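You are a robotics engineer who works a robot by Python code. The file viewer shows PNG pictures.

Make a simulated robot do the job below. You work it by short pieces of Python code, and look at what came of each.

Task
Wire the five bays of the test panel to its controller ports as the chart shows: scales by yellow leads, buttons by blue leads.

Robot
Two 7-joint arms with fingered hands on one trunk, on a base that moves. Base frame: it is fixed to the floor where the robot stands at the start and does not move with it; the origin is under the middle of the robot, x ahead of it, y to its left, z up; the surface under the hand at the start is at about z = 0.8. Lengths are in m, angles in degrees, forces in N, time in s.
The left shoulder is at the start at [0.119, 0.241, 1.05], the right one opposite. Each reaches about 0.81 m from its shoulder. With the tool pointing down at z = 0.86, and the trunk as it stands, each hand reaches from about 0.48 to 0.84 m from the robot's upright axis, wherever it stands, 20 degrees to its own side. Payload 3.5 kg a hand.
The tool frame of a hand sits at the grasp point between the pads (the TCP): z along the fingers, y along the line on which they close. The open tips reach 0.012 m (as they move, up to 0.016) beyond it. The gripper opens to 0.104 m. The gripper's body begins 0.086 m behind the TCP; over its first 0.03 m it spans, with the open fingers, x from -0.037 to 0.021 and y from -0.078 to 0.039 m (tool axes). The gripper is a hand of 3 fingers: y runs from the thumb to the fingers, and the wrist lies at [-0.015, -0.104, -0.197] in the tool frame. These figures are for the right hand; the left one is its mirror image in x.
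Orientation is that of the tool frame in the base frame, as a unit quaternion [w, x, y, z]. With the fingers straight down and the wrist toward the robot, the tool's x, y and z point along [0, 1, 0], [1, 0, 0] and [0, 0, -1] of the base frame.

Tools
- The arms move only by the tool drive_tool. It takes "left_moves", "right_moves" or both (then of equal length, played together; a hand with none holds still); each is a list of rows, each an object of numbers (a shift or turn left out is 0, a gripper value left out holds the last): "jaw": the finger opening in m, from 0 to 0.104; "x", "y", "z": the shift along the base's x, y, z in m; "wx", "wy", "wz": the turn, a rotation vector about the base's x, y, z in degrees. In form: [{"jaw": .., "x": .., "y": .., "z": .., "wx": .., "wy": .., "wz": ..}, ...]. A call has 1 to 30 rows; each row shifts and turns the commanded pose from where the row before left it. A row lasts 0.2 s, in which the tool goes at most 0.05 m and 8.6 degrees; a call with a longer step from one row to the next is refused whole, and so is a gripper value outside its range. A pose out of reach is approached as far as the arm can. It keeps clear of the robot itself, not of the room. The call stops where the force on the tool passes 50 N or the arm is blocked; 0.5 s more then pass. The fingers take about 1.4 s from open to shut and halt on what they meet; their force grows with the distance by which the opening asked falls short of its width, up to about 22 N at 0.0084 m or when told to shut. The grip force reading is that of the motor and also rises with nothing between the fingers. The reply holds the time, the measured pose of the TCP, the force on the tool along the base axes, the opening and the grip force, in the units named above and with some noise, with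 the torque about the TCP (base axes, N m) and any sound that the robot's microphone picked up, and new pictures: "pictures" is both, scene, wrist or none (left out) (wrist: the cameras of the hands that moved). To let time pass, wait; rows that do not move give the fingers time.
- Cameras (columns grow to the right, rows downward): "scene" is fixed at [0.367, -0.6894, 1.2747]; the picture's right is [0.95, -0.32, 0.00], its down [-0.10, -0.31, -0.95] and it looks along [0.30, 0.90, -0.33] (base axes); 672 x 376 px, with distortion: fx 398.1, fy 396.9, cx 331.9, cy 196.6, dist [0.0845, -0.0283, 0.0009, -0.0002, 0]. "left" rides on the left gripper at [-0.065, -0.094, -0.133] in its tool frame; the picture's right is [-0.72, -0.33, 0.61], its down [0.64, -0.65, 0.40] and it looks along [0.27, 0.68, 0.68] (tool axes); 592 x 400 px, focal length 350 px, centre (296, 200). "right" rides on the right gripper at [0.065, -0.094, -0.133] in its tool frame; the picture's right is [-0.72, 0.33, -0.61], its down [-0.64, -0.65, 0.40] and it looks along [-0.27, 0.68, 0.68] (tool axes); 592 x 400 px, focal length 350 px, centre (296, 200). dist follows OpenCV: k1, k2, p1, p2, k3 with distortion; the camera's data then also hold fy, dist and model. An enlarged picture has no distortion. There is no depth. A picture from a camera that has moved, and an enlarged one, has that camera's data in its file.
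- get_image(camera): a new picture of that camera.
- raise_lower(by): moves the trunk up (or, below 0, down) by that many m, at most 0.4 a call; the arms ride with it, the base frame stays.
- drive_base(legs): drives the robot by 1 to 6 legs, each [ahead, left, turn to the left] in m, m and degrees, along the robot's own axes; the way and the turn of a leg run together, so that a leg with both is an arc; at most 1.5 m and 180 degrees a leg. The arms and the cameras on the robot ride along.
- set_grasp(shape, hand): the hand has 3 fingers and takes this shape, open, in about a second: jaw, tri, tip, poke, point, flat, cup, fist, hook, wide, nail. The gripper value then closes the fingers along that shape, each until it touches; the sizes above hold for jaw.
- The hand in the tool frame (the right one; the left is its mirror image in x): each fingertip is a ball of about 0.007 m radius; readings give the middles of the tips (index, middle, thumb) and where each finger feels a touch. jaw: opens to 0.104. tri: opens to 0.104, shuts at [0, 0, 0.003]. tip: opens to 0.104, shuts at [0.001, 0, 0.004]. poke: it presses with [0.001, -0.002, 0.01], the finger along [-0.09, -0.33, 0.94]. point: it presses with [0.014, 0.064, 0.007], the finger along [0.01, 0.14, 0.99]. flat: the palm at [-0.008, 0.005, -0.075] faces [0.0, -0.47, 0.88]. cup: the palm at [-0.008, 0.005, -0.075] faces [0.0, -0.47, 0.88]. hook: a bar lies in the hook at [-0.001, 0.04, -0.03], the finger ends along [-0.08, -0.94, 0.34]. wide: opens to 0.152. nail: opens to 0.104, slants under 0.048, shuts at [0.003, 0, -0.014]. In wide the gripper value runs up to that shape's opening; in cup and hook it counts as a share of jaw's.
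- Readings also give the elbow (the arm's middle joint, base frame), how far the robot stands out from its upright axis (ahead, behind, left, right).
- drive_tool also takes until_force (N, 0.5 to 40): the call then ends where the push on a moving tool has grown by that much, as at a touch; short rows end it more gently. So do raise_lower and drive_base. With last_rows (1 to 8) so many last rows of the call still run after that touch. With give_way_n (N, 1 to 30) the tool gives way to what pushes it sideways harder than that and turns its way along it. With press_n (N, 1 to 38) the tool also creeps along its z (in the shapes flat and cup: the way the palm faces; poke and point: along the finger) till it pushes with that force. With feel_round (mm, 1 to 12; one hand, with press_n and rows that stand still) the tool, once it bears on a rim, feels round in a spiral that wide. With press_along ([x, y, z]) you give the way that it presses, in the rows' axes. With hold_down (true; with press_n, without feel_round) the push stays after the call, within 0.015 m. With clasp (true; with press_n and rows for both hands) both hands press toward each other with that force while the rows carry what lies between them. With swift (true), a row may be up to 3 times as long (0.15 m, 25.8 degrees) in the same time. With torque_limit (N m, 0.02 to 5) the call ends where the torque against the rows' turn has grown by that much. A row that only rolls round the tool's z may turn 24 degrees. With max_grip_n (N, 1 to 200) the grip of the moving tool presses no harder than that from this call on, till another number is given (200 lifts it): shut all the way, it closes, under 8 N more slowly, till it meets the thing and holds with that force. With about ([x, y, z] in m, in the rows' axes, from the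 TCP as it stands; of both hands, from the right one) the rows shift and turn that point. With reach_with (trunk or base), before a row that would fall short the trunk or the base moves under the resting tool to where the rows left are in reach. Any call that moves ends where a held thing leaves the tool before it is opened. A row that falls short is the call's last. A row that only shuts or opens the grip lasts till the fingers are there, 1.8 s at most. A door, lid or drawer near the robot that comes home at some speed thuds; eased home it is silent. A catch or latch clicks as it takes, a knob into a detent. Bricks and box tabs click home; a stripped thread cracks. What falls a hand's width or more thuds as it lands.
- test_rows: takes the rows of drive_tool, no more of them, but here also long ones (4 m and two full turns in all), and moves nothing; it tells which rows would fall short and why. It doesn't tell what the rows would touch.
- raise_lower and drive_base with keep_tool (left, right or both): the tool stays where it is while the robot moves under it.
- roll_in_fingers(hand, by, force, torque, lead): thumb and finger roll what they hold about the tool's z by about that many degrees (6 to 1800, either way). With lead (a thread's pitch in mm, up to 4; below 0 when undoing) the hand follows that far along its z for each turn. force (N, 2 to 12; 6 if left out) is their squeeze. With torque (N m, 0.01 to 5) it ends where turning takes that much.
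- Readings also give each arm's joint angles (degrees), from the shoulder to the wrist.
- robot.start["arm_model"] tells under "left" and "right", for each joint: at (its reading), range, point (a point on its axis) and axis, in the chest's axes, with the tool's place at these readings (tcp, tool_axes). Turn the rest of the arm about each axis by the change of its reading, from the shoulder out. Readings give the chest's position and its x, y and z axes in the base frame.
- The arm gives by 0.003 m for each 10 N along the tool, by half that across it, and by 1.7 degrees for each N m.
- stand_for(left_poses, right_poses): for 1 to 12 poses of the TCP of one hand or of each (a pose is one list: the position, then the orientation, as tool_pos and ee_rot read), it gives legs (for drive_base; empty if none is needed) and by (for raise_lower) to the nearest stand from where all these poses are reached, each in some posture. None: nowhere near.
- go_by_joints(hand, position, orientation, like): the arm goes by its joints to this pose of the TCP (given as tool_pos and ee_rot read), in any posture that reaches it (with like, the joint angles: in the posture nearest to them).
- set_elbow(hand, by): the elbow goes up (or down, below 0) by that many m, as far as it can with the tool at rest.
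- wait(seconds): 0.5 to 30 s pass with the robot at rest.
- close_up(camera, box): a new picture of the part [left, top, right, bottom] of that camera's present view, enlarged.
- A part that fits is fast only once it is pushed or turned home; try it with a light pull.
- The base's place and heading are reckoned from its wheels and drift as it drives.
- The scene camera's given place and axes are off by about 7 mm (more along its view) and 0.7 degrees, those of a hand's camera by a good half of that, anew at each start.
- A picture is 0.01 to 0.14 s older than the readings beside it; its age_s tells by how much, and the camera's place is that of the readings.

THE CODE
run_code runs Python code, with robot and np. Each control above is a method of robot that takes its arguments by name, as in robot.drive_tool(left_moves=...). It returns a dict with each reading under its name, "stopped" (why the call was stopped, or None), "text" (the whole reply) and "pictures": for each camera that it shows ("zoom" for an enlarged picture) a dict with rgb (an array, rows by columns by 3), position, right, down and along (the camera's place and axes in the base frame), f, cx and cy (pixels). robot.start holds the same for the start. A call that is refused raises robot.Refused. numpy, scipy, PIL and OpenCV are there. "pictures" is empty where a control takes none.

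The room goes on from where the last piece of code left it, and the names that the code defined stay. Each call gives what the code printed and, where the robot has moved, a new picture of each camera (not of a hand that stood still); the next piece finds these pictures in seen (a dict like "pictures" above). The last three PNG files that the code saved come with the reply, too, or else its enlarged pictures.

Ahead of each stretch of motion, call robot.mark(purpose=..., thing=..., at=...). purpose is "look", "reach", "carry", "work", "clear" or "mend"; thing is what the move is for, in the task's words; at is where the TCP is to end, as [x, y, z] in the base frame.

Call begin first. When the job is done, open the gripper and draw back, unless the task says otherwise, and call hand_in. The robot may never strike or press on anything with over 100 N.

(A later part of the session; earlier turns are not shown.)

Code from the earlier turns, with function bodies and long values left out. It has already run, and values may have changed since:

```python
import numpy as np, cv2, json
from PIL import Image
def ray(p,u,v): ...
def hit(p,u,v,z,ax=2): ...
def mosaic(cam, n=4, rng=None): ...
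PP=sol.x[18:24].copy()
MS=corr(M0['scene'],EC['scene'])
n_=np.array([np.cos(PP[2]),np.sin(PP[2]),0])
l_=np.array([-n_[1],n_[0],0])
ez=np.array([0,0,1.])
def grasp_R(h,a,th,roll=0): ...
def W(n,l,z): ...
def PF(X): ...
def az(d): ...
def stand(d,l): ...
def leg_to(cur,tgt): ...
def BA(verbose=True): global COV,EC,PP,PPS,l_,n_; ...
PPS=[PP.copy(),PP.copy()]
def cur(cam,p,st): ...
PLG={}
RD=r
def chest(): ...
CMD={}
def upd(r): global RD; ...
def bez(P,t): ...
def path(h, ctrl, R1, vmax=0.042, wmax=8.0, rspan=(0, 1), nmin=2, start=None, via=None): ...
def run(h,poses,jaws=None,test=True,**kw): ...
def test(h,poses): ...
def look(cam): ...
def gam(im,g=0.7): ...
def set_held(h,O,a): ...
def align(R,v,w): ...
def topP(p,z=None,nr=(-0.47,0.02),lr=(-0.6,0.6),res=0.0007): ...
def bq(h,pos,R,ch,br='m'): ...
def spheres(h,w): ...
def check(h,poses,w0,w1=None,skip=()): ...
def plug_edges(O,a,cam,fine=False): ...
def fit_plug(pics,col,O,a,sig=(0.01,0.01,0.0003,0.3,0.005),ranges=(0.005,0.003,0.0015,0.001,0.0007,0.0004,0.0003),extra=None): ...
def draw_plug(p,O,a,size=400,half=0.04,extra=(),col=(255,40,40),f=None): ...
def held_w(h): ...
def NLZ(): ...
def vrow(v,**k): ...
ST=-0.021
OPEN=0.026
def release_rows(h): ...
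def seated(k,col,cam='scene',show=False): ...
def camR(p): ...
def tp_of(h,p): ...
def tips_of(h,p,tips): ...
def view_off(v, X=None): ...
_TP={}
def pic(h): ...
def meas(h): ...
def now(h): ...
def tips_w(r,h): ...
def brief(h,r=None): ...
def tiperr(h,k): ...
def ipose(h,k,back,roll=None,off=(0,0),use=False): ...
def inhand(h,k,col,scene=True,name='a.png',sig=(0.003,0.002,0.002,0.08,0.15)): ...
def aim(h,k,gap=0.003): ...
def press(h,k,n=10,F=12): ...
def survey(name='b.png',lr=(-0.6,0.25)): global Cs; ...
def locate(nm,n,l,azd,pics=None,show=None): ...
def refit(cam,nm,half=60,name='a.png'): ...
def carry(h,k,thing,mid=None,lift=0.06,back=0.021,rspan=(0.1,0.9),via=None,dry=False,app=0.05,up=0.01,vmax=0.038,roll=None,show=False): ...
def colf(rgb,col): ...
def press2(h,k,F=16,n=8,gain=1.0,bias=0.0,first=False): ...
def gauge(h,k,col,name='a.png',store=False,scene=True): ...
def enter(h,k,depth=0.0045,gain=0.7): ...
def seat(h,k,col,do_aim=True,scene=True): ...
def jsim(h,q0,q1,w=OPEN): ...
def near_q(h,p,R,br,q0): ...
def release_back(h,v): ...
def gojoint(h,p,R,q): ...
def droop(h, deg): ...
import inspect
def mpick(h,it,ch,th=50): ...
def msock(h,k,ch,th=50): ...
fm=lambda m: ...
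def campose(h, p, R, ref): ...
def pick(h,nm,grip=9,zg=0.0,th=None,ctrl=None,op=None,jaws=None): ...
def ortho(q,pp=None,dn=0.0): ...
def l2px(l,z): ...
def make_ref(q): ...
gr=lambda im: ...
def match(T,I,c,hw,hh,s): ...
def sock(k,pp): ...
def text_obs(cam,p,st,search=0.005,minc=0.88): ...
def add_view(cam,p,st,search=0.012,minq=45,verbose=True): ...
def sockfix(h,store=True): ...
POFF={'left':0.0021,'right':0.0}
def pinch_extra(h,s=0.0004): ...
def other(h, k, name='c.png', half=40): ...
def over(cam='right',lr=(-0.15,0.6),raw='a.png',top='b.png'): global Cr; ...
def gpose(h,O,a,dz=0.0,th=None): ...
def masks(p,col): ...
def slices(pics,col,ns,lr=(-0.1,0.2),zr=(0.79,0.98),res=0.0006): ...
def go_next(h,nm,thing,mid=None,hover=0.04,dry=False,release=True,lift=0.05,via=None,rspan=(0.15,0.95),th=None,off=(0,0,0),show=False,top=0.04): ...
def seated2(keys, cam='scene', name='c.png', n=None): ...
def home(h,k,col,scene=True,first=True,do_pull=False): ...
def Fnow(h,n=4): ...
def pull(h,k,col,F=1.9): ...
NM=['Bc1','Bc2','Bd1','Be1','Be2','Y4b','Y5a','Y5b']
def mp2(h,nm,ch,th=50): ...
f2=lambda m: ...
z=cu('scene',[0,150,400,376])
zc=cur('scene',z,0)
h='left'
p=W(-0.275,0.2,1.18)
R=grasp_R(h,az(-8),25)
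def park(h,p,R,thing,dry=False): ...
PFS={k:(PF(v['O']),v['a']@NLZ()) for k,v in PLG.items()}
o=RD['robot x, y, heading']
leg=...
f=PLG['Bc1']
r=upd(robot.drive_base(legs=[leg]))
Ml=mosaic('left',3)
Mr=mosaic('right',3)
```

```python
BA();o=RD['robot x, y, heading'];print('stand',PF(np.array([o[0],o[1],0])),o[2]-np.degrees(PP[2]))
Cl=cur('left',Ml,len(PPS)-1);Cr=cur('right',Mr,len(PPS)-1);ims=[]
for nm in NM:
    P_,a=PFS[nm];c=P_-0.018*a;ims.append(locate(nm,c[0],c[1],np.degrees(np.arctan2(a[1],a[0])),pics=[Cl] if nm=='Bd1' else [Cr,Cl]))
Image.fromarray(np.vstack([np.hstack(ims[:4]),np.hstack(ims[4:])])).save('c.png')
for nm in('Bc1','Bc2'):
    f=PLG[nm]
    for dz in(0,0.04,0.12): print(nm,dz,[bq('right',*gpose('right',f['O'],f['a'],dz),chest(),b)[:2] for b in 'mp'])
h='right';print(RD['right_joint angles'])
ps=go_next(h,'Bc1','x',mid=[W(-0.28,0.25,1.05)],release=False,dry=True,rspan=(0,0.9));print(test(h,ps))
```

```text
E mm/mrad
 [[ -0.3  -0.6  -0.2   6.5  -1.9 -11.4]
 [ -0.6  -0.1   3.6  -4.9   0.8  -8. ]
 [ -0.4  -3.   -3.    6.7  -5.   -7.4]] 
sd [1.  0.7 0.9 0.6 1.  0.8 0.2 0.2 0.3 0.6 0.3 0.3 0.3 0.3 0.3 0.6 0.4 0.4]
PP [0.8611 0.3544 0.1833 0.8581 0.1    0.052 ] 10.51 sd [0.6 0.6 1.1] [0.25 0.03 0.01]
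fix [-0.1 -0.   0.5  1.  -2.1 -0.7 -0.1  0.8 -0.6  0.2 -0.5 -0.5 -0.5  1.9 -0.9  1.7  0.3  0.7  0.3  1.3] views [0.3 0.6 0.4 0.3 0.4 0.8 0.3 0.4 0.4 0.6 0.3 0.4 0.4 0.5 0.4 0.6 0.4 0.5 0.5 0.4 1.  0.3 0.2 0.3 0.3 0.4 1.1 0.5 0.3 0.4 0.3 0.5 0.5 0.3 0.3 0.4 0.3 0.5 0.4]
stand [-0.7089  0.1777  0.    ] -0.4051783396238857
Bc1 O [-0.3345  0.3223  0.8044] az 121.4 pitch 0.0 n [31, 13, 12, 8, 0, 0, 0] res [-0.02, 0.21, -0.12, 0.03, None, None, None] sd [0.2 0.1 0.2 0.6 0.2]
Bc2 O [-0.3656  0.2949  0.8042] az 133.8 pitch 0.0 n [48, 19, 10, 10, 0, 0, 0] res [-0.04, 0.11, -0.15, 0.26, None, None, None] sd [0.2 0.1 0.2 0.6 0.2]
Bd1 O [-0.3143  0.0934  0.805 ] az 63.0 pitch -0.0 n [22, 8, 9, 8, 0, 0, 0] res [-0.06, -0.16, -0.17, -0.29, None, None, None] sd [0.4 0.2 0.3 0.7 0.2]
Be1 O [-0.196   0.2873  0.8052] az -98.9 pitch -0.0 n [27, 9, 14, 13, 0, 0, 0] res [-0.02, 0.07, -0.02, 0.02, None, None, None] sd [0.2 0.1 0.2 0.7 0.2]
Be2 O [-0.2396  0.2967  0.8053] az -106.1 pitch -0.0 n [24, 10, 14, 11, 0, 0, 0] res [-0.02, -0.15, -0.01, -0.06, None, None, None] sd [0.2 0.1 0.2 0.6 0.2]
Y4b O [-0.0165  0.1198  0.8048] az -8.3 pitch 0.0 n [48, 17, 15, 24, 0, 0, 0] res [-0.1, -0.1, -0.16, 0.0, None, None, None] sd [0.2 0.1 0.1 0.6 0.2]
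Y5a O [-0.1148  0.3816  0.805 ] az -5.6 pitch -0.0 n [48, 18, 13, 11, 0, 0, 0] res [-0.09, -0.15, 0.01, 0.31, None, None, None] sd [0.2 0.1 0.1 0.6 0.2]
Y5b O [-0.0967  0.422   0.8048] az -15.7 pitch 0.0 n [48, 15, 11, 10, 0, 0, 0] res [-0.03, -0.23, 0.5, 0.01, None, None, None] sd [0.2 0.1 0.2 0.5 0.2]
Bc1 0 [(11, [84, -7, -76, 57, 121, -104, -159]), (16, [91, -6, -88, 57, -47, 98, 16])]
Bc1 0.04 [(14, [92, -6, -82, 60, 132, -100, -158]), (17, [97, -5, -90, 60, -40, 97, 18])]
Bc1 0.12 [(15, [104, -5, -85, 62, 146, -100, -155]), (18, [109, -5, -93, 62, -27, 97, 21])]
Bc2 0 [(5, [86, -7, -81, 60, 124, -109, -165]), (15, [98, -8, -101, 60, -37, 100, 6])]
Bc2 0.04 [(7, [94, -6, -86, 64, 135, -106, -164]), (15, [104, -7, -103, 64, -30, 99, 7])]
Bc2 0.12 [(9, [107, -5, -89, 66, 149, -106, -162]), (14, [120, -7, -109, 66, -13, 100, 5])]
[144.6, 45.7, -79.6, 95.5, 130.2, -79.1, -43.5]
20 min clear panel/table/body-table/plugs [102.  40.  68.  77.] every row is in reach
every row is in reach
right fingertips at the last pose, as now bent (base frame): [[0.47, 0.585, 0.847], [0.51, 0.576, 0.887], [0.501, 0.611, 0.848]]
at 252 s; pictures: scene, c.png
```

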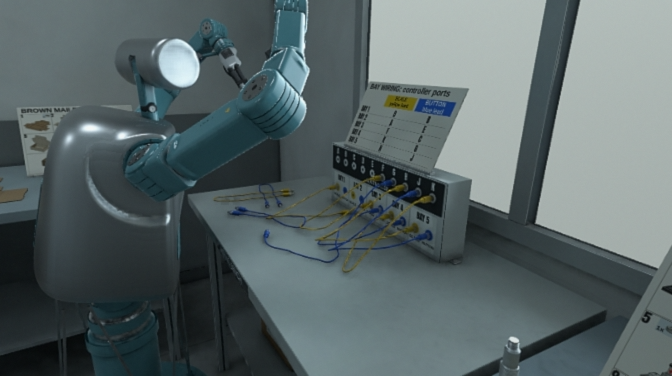

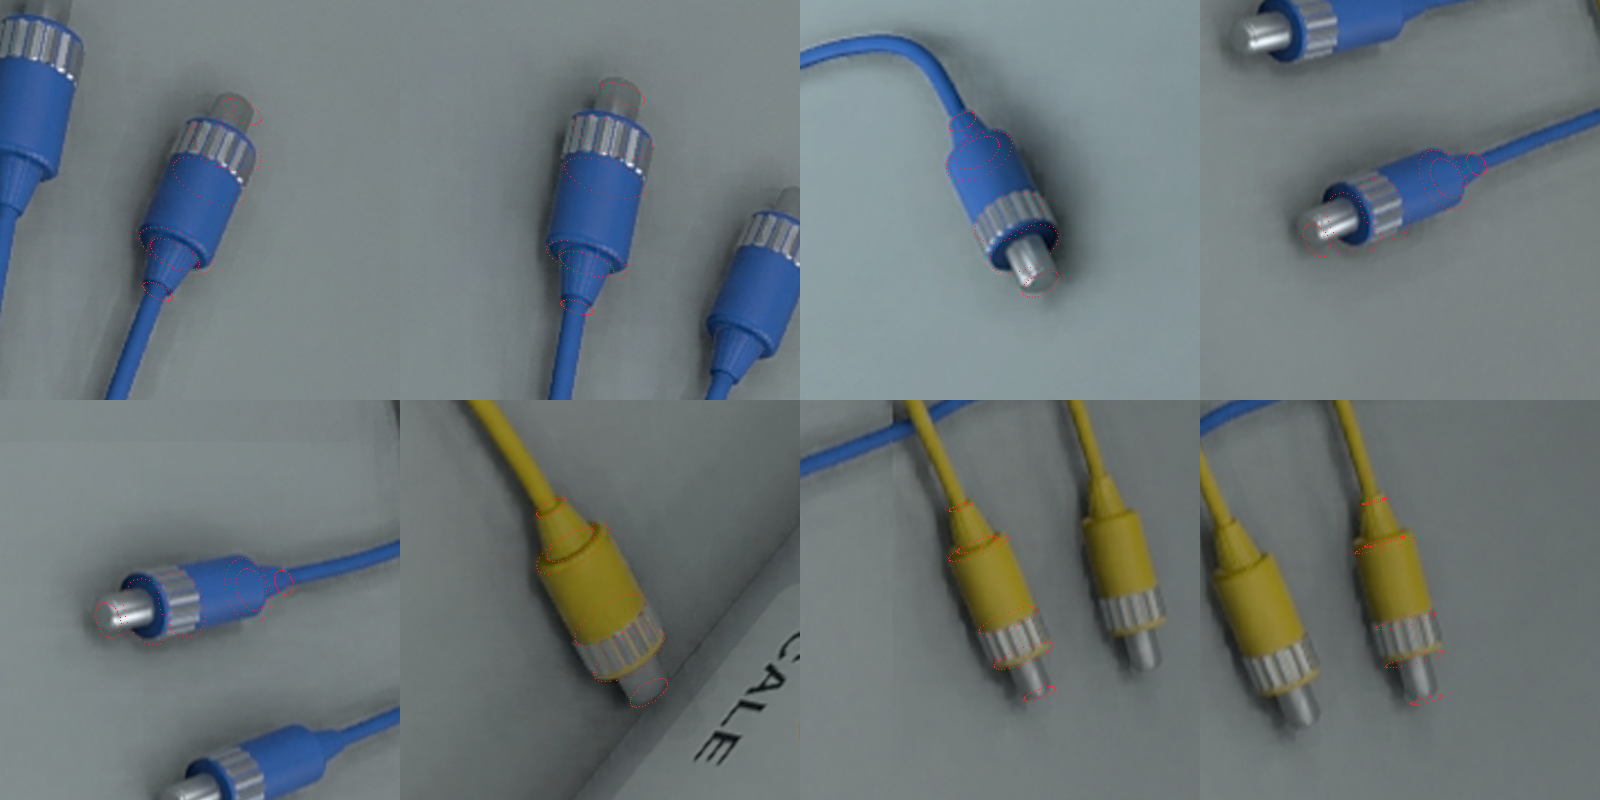

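```python
h='right';f=PLG['Bc1'];pg,Rg=gpose(h,f['O'],f['a']);Rb=grasp_R(h,n_,50);pb=sock('B1',PP)+ST*n_+[0,0,0.0036]
ps2=path(h,[pg+[0,0,0.1],W(-0.22,0.25,0.92),pb-0.07*n_+[0,0,0.01],pb],Rb,start=(pg,Rg),rspan=(0.1,0.85))
t=test(h,ps[1::2]+[ps[-1],(pg,Rg)]+ps2[1::2]+[ps2[-1]]);print(t)
if 'every row' in t:
    r=go_next(h,'Bc1','blue lead for bay 1 button',mid=[W(-0.28,0.25,1.05)],release=False,rspan=(0,0.9))
    print(PF(RD['right_elbow']));refit(h,'Bc1');over('left',raw='c.png')
```

```text
every row is in reach
right fingertips at the last pose, as now bent (base frame): [[0.806, 0.551, 0.86], [0.778, 0.521, 0.9], [0.813, 0.51, 0.861]]
20 min clear panel/table/body-table/plugs [102.  40.  68.  77.] every row is in reach
t 256.8 stopped None | PF [-0.3225  0.3074  0.8476] F [ 0.  -0.9 -1.3] w 0.0248 g 0.0 q [92, -6, -82, 60, 133, -100, -158] rd-pic [-1.3 -0.5  1.6] err [ 1.1  3.1 -1. ] 0.3
[-0.3013 -0.0002  0.9908]
Bc1 O [-0.3362  0.3237  0.805 ] az 122.7 pitch 0.3 n [17, 10, 10, 16, 8, 10, 11] res [0.02, 0.05, 0.0, -0.01, -0.05, 0.03, 0.0] sd [0.5 0.3 0.3 0.3 0.3] moved [-1.7  1.5 -0. ]
at 257 s; pictures: scene, right, a.png, c.png, b.png
```

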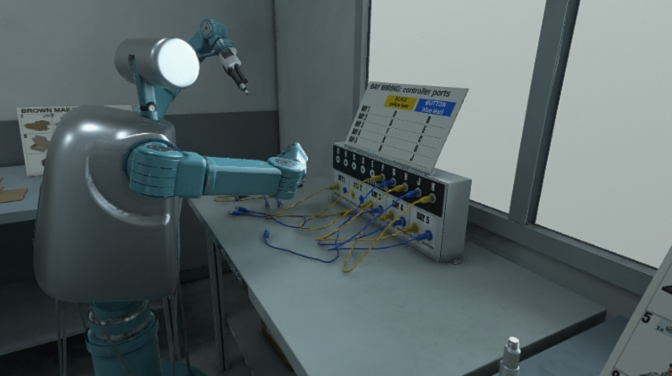

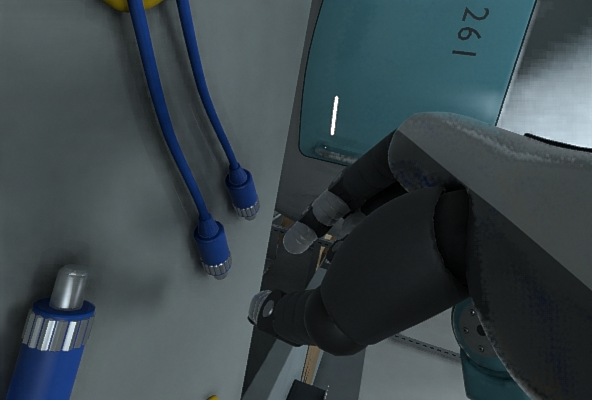

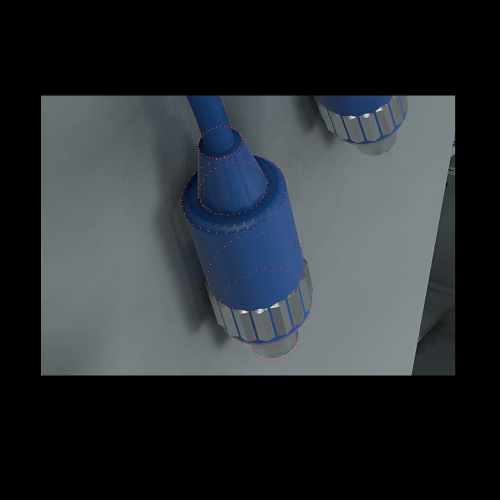

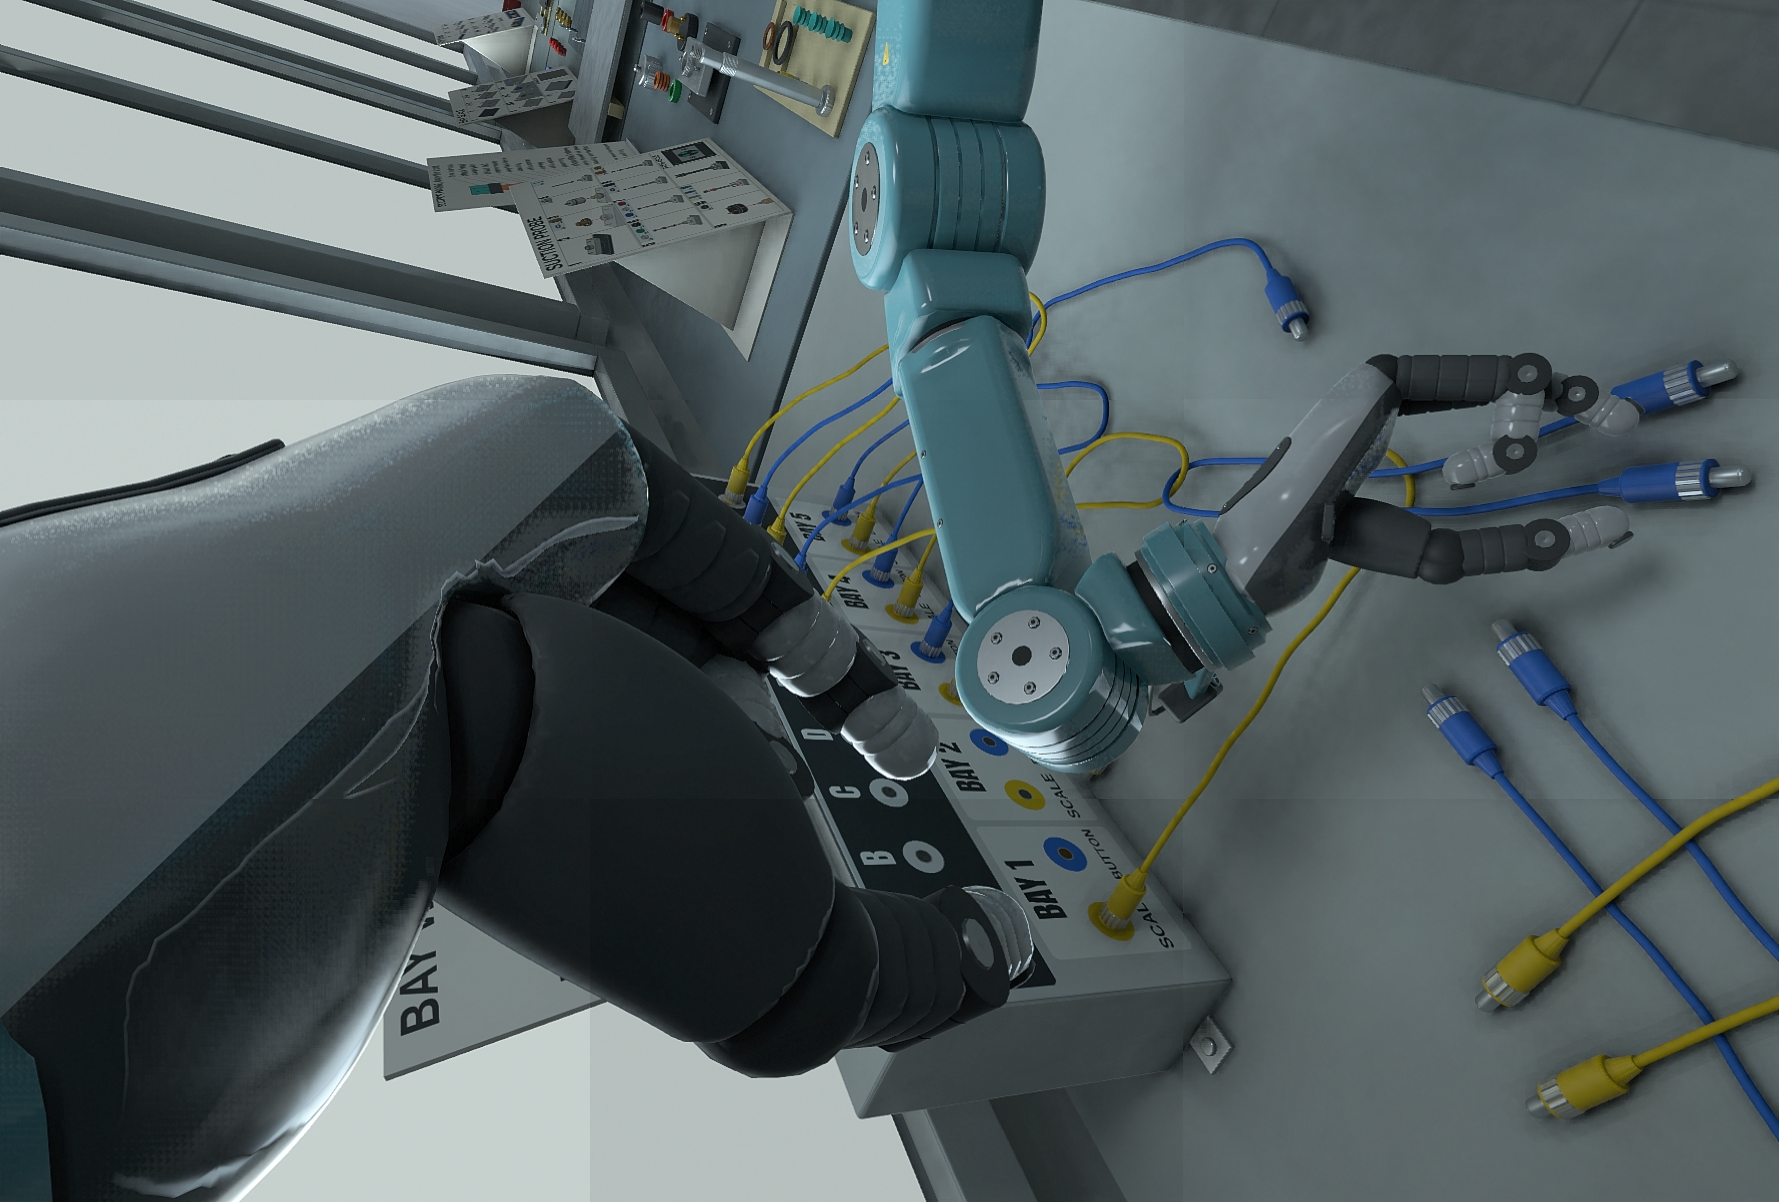

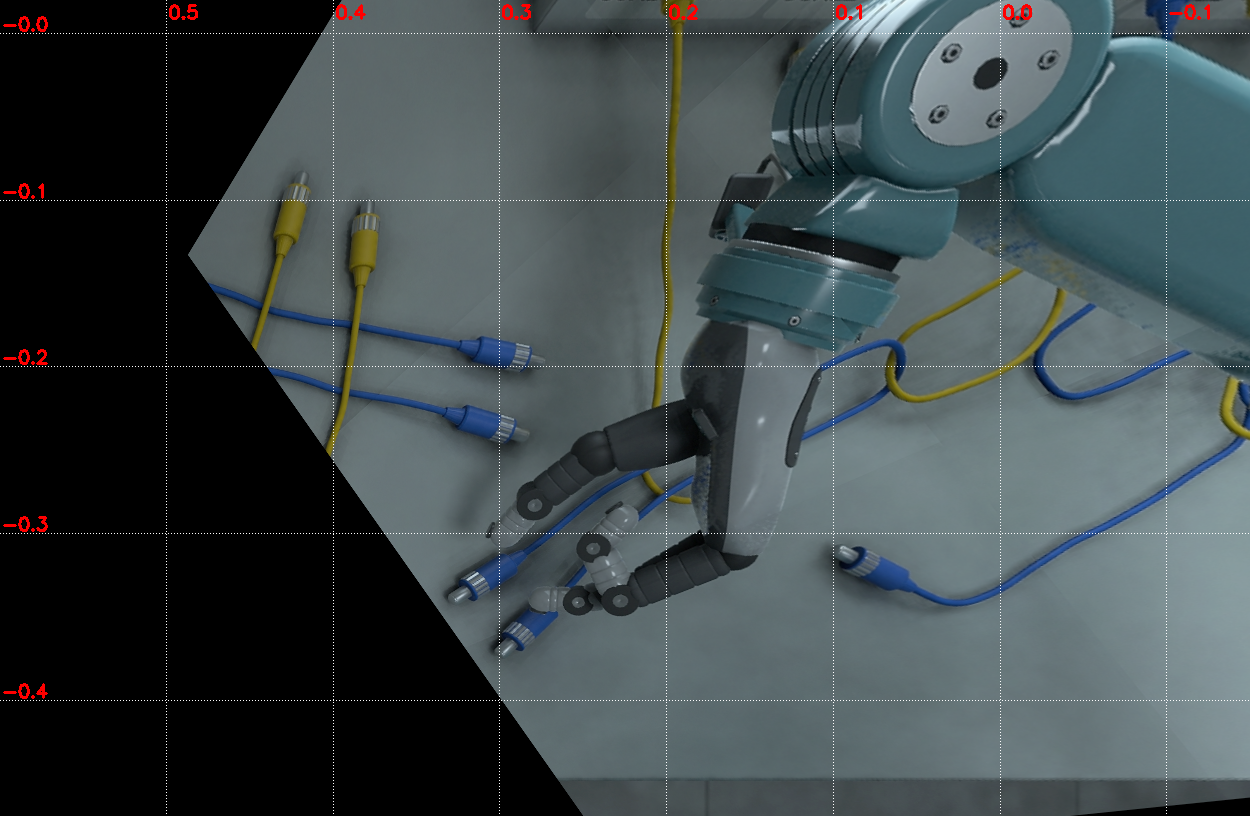

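```python
pick('right','Bc1',op=0.021);print(PF(RD['right_elbow']))
```

```text
t 258.0 stopped None | PF [-0.3262  0.3043  0.8104] F [0.3 1.7 5.8] w 0.0195 g 0.0 q [89, -7, -83, 58, 130, -101, -162] rd-pic [-0.2 -0.1  1.9] err [-1.3 -1.8  1.9] 0.4
   > right_touch: [[0.0057, 0.0295, -0.0079], -, -]
short of aim [ 1.3  1.8 -1.9]
t 259.5 stopped None | PF [-0.3269  0.305   0.8104] F [-0.2 -0.1  1. ] w 0.0115 g 9.6 q [89, -7, -84, 58, 129, -100, -162] rd-pic [-0.5 -1.   0.5] 
   > right_touch: [[0.001, 0.0084, 0.005], -, [0.0007, -0.0071, 0.0027]]
[[0.0011, 0.0113, 0.004], [-0.0086, -0.003, -0.0538], [-0.0004, -0.0124, 0.0035]]
O [-0.3372  0.3213  0.8069] az 121.9 pitch -0.3 n [13, 7, 0, 13, 9, 10, 5] res [0.02, 0.12, None, 0.08, -0.05, 0.08, -0.01] sd [0.6 0.4 0.1 0.6 0.4] 
 pinch s -16.7 over 0.8 side 0.6
[-0.3065  0.0043  0.9663]
at 260 s; pictures: scene, right, a.png
```

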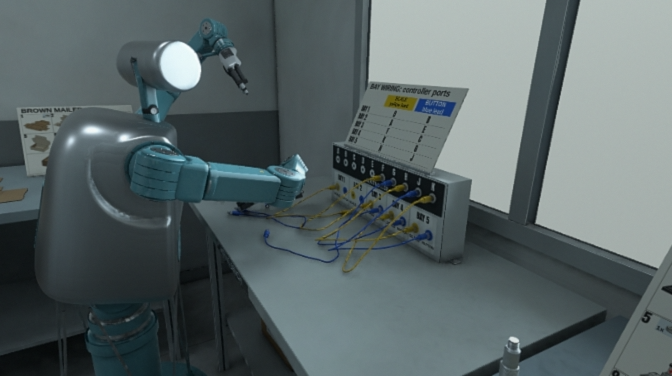

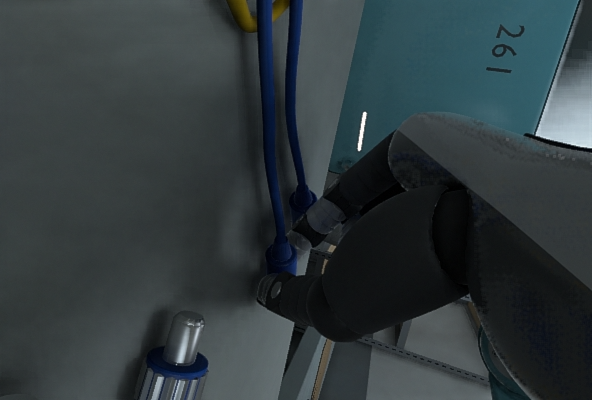

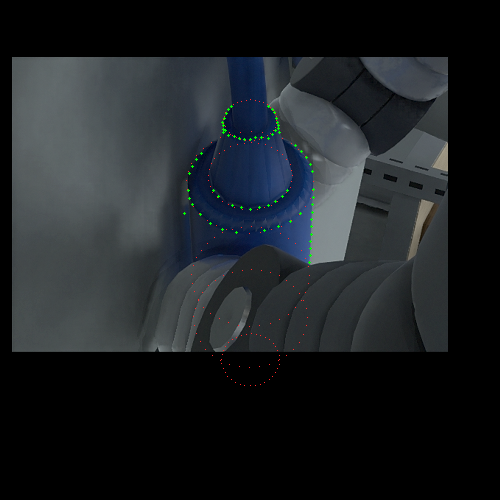

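```python
h='right';droop(h,3)
r=carry(h,'B1','blue lead to bay 1 button',lift=0.08,mid=[W(-0.25,0.31,0.93),W(-0.14,0.2,0.91)],app=0.05,up=0.012,rspan=(0.1,0.85),show=True)
_TP.clear();gauge(h,'B1','B',store=True);print(PF(RD['right_elbow']));over('left',raw='c.png')
```

```text
21 min clear panel/table/body-table/plugs [30. 46. 74. 12.] every row is in reach
[[-0.325  0.305  0.827]
 [-0.315  0.304  0.855]
 [-0.303  0.301  0.87 ]
 [-0.291  0.297  0.88 ]
 [-0.278  0.292  0.888]
 [-0.265  0.286  0.894]
 [-0.252  0.28   0.898]
 [-0.238  0.273  0.9  ]
 [-0.225  0.266  0.902]
 [-0.212  0.258  0.903]
 [-0.199  0.251  0.903]
 [-0.185  0.243  0.902]
 [-0.172  0.235  0.901]
 [-0.158  0.227  0.898]
 [-0.144  0.219  0.895]
 [-0.13   0.211  0.892]
 [-0.115  0.203  0.887]
 [-0.099  0.195  0.882]
 [-0.081  0.188  0.875]
 [-0.053  0.182  0.865]
 [-0.04   0.182  0.862]]
t 264.3 stopped None | PF [-0.0373  0.1818  0.8609] F [ 0.1 -0.8 -1.6] w 0.0122 g 9.3 q [112, 25, -105, 93, 55, -26, -14] rd-pic [-1.5  2.5  2.6] err [ 2.9 -0.1 -0.8] 0.1
   > right_touch: [[0.0004, 0.0079, 0.003], -, [-0.0004, -0.0059, 0.0031]]
[[0.0011, 0.0113, 0.004], [-0.0082, -0.0022, -0.0585], [-0.0004, -0.0124, 0.0035]]
marks 6 true-reported [-0.8  0.2  0.6]
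n [22, 10, 0, 15, 10, 11, 11] res [0.09, 0.08, None, 0.04, 0.01, 0.05, -0.0] 
  tip-socket (array([-7.6,  0.7, -0.6]), array([ 0.3, -0.4])) pinch s -17.6 over 1.0 side 1.0
[-0.3075 -0.164   1.0696]
at 264 s; pictures: scene, right, a.png, c.png, b.png
```

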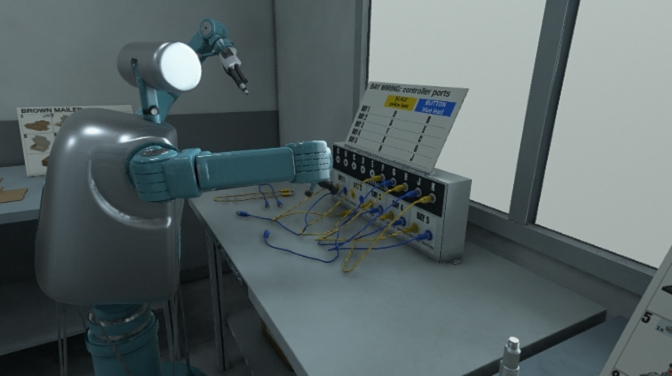

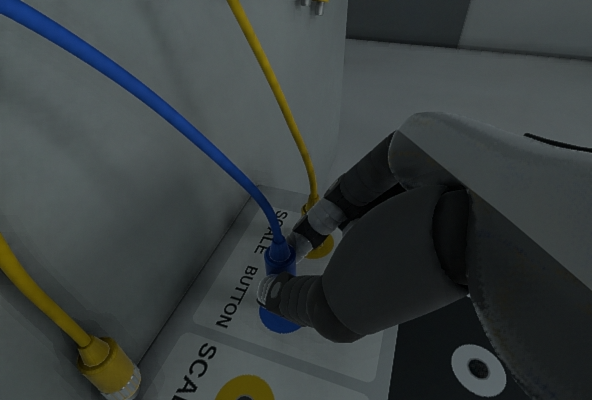

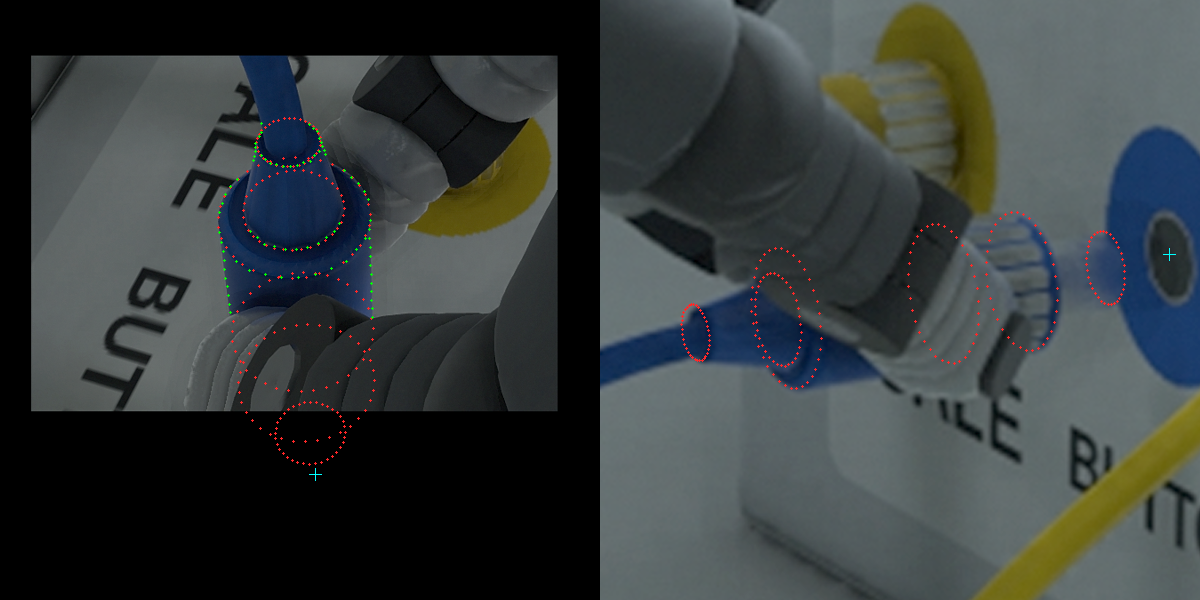

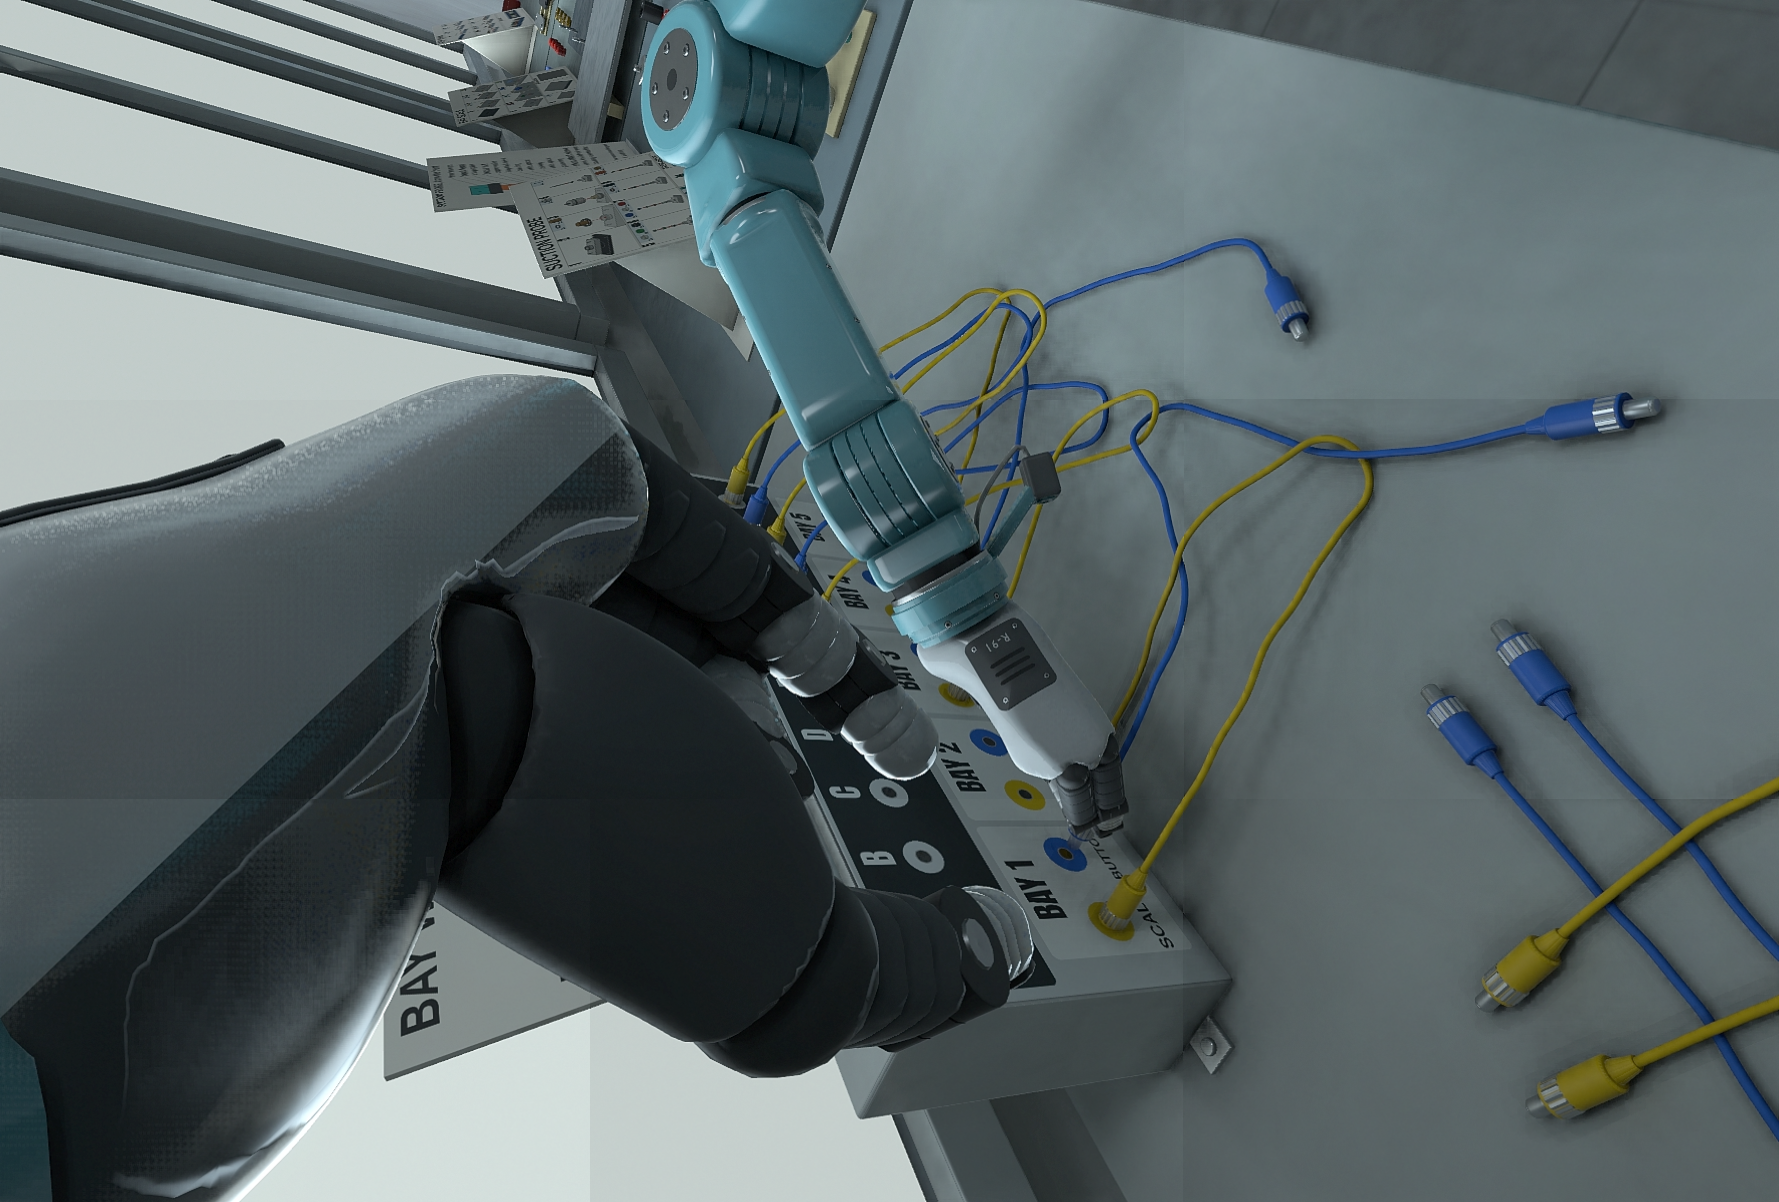

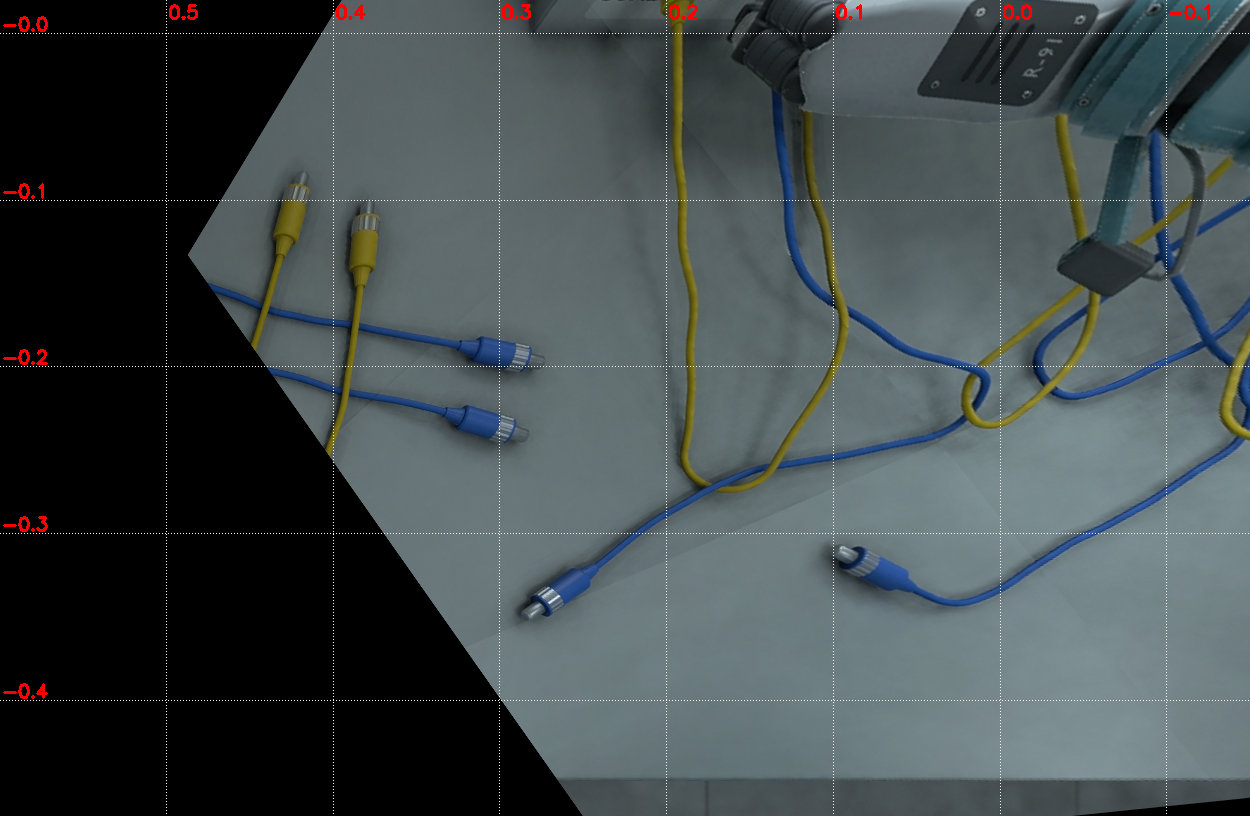

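```python
h,k,col='right','B1','B'
r=aim(h,k);e,an=gauge(h,k,col,'b.png',True)
assert np.hypot(e[1],e[2])<2.6 and e[0]<-0.7
r=enter(h,k,0.0055);e,an=gauge(h,k,col,'c.png')
assert e[0]>1.2 and np.hypot(e[1],e[2])<1.5 and np.abs(an).max()<7
LOG=[]
def step(d,first=False):
    e,an=tiperr(h,k);c=0.022*np.radians(an[0])*l_+0.022*np.radians(an[1])*ez;c=0.7*c*min(1,0.002/max(1e-9,np.linalg.norm(c)))
    rows=[vrow((d*n_+c)/2),vrow((d*n_+c)/2)]
    if first: rows[0]['jaw']=0.0
    r=upd(robot.drive_tool(right_moves=rows,max_grip_n=20));CMD.pop(h,None);F=(np.array(r[h+'_force'])@NLZ()).round(1);e,an=gauge(h,k,col)
    sn='snap' in r['text'];LOG.append((d,F,e,an,sn));print('>>> step',d,'F',F,'depth',e[0],an,'SNAP' if sn else '');return e[0],sn,an
for i in range(4):
    dep,sn,an=step(0.0025,first=(i==0))
    if sn or dep>6.3 or np.abs(an).max()>7: break
```

```text
t 265.0 stopped None | PF [-0.0351  0.1802  0.8609] F [ 0.1  0.4 -0.2] w 0.0122 g 9.2 q [112, 24, -105, 92, 55, -26, -14] rd-pic [-1.1  1.8  1.4] err [-2.4 -1.1 -0.3] 0.4
   > right_touch: [[0.0013, 0.0076, 0.0025], -, [0.0008, -0.0068, 0.003]]
marks 6 true-reported [0.5 0.6 0.1]
n [22, 10, 0, 15, 10, 10, 9] res [0.09, 0.08, None, 0.03, 0.02, 0.01, -0.0] 
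  tip-socket (array([-4. , -0.9, -0.9]), array([-0.3, -0.1])) pinch s -17.6 over 1.0 side 1.1
t 266.9 stopped None | PF [-0.0264  0.1813  0.8611] F [-4.7 -0.7 -0.1] w 0.011 g 9.2 q [112, 24, -106, 90, 58, -25, -16] rd-pic [-0.5  0.7  1.1] 
   > right_touch: [[0.001, 0.0085, 0.0033], -, [0.0009, -0.0063, 0.0034]]
(array([ 4.7,  0.3, -0.8]), array([-0.4, -0.2]))
marks 7 true-reported [-0.7 -0.7  0.7]
n [16, 10, 0, 16, 9, 9, 10] res [0.16, 0.12, None, 0.05, 0.09, 0.12, -0.02] 
  tip-socket (array([ 1.8, -1.5,  0.6]), array([-1.8,  1.1])) pinch s -16.1 over 1.0 side 1.3
Traceback (most recent call last):
  File "code126", line 5, in <module>
    assert e[0]>1.2 and np.hypot(e[1],e[2])<1.5 and np.abs(an).max()<7
           ^^^^^^^^^^^^^^^^^^^^^^^^^^^^^^^^^^^^^^^^^^^^^^^^^^^^^^^^^^^
AssertionError
at 267 s; pictures: scene, right, b.png, c.png
```

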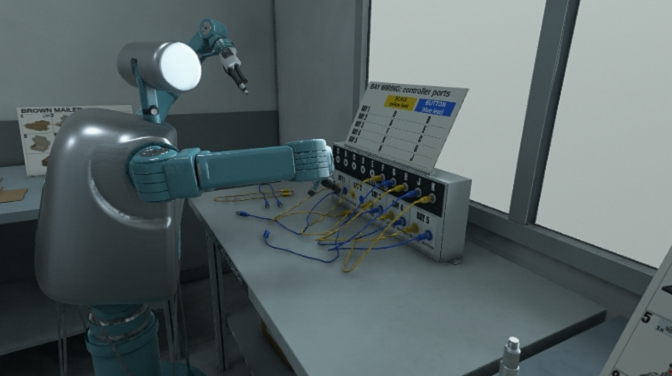

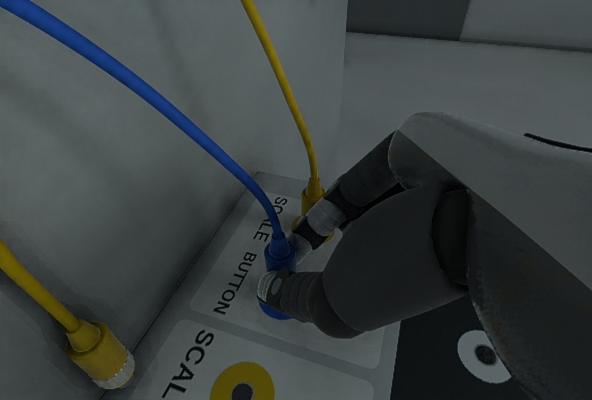

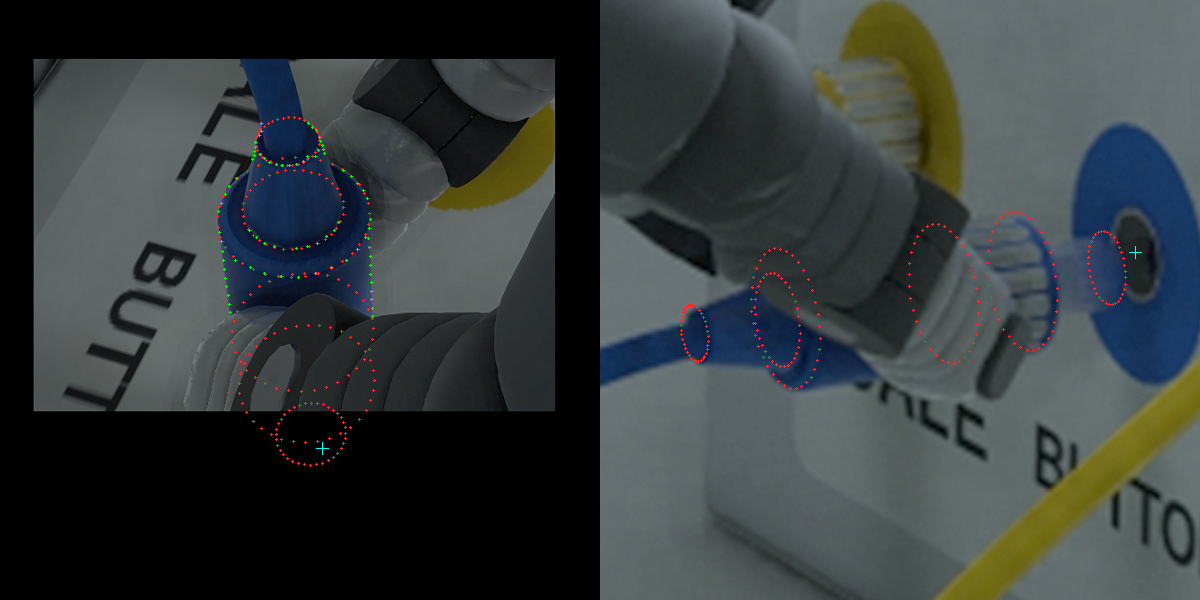

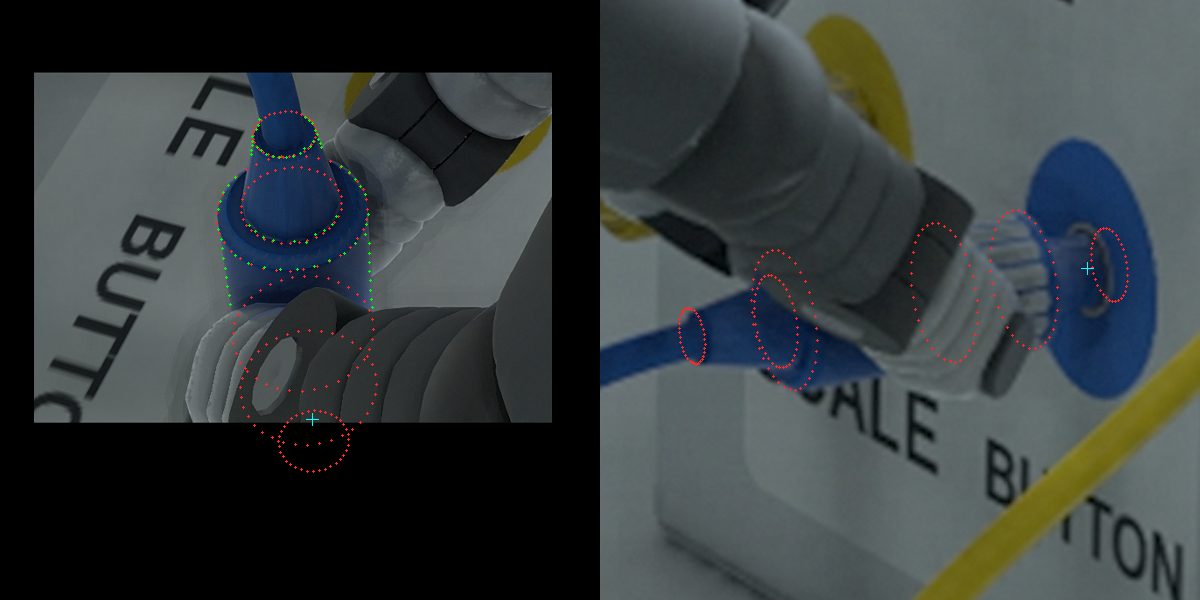

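```python
POFF['right']=0.0012;LOG=[]
def depth(h,k):
    e,an=tiperr(h,k);lat=e[1]-np.radians(an[0])*0*1;return round(e[0]+(-lat if h=='right' else lat)*1.02,2)
def step(d,first=False):
    e,an=tiperr(h,k);c=0.022*np.radians(an[0])*l_+0.022*np.radians(an[1])*ez;c=0.7*c*min(1,0.002/max(1e-9,np.linalg.norm(c)))
    rows=[vrow((d*n_+c)/2),vrow((d*n_+c)/2)]
    if first: rows[0]['jaw']=0.0
    r=upd(robot.drive_tool(right_moves=rows,max_grip_n=20));CMD.pop(h,None);F=(np.array(r[h+'_force'])@NLZ()).round(1);e,an=gauge(h,k,col)
    sn='snap' in r['text'];LOG.append((d,F,e,an,sn));print('>>> step',d,'F',F,'depth',depth(h,k),an,'SNAP' if sn else '');return depth(h,k),sn,an
gauge(h,k,col);print(depth(h,k))
for i in range(4):
    dep,sn,an=step(0.0025,first=(i==0))
    if sn or dep>6.3 or np.abs(an).max()>7: break
```

```text
marks 6 true-reported [-0.6 -0.7  0.7]
n [19, 10, 0, 16, 9, 10, 9] res [0.11, 0.09, None, 0.03, 0.02, 0.05, -0.01] 
  tip-socket (array([ 2.7, -0.5,  0.2]), array([-1.5,  1.1])) pinch s -16.9 over 1.3 side 2.1
3.21
marks 8 true-reported [-0.2 -0.7  1.3]
n [18, 10, 0, 15, 10, 11, 10] res [0.09, 0.1, None, 0.03, 0.03, 0.03, -0.02] 
  tip-socket (array([ 4.8, -0.4,  0.3]), array([-0.1,  2.8])) pinch s -17.9 over 1.7 side 1.9
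>>> step 0.0025 F [-4.8 -1.1  0.8] depth 5.21 [-0.1  2.8] 
marks 8 true-reported [ 0.2  0.4 -0.3]
n [19, 10, 0, 16, 10, 9, 10] res [0.08, 0.1, None, 0.03, 0.0, 0.05, -0.0] 
  tip-socket (array([ 5. , -0.3,  0.2]), array([0.9, 1.8])) pinch s -17.6 over 1.8 side 1.9
>>> step 0.0025 F [-7.3 -0.7 -0.2] depth 5.31 [0.9 1.8] 
marks 8 true-reported [-0.4 -1.6 -0.2]
n [17, 10, 0, 16, 10, 10, 10] res [0.07, 0.11, None, 0.02, -0.02, 0.04, 0.0] 
  tip-socket (array([ 6.8, -0.2,  0.3]), array([-1.1,  0.1])) pinch s -18.0 over 0.8 side 1.8
>>> step 0.0025 F [-9.6 -1.7 -0.2] depth 7.0 [-1.1  0.1]
at 269 s; pictures: scene, right, a.png
```

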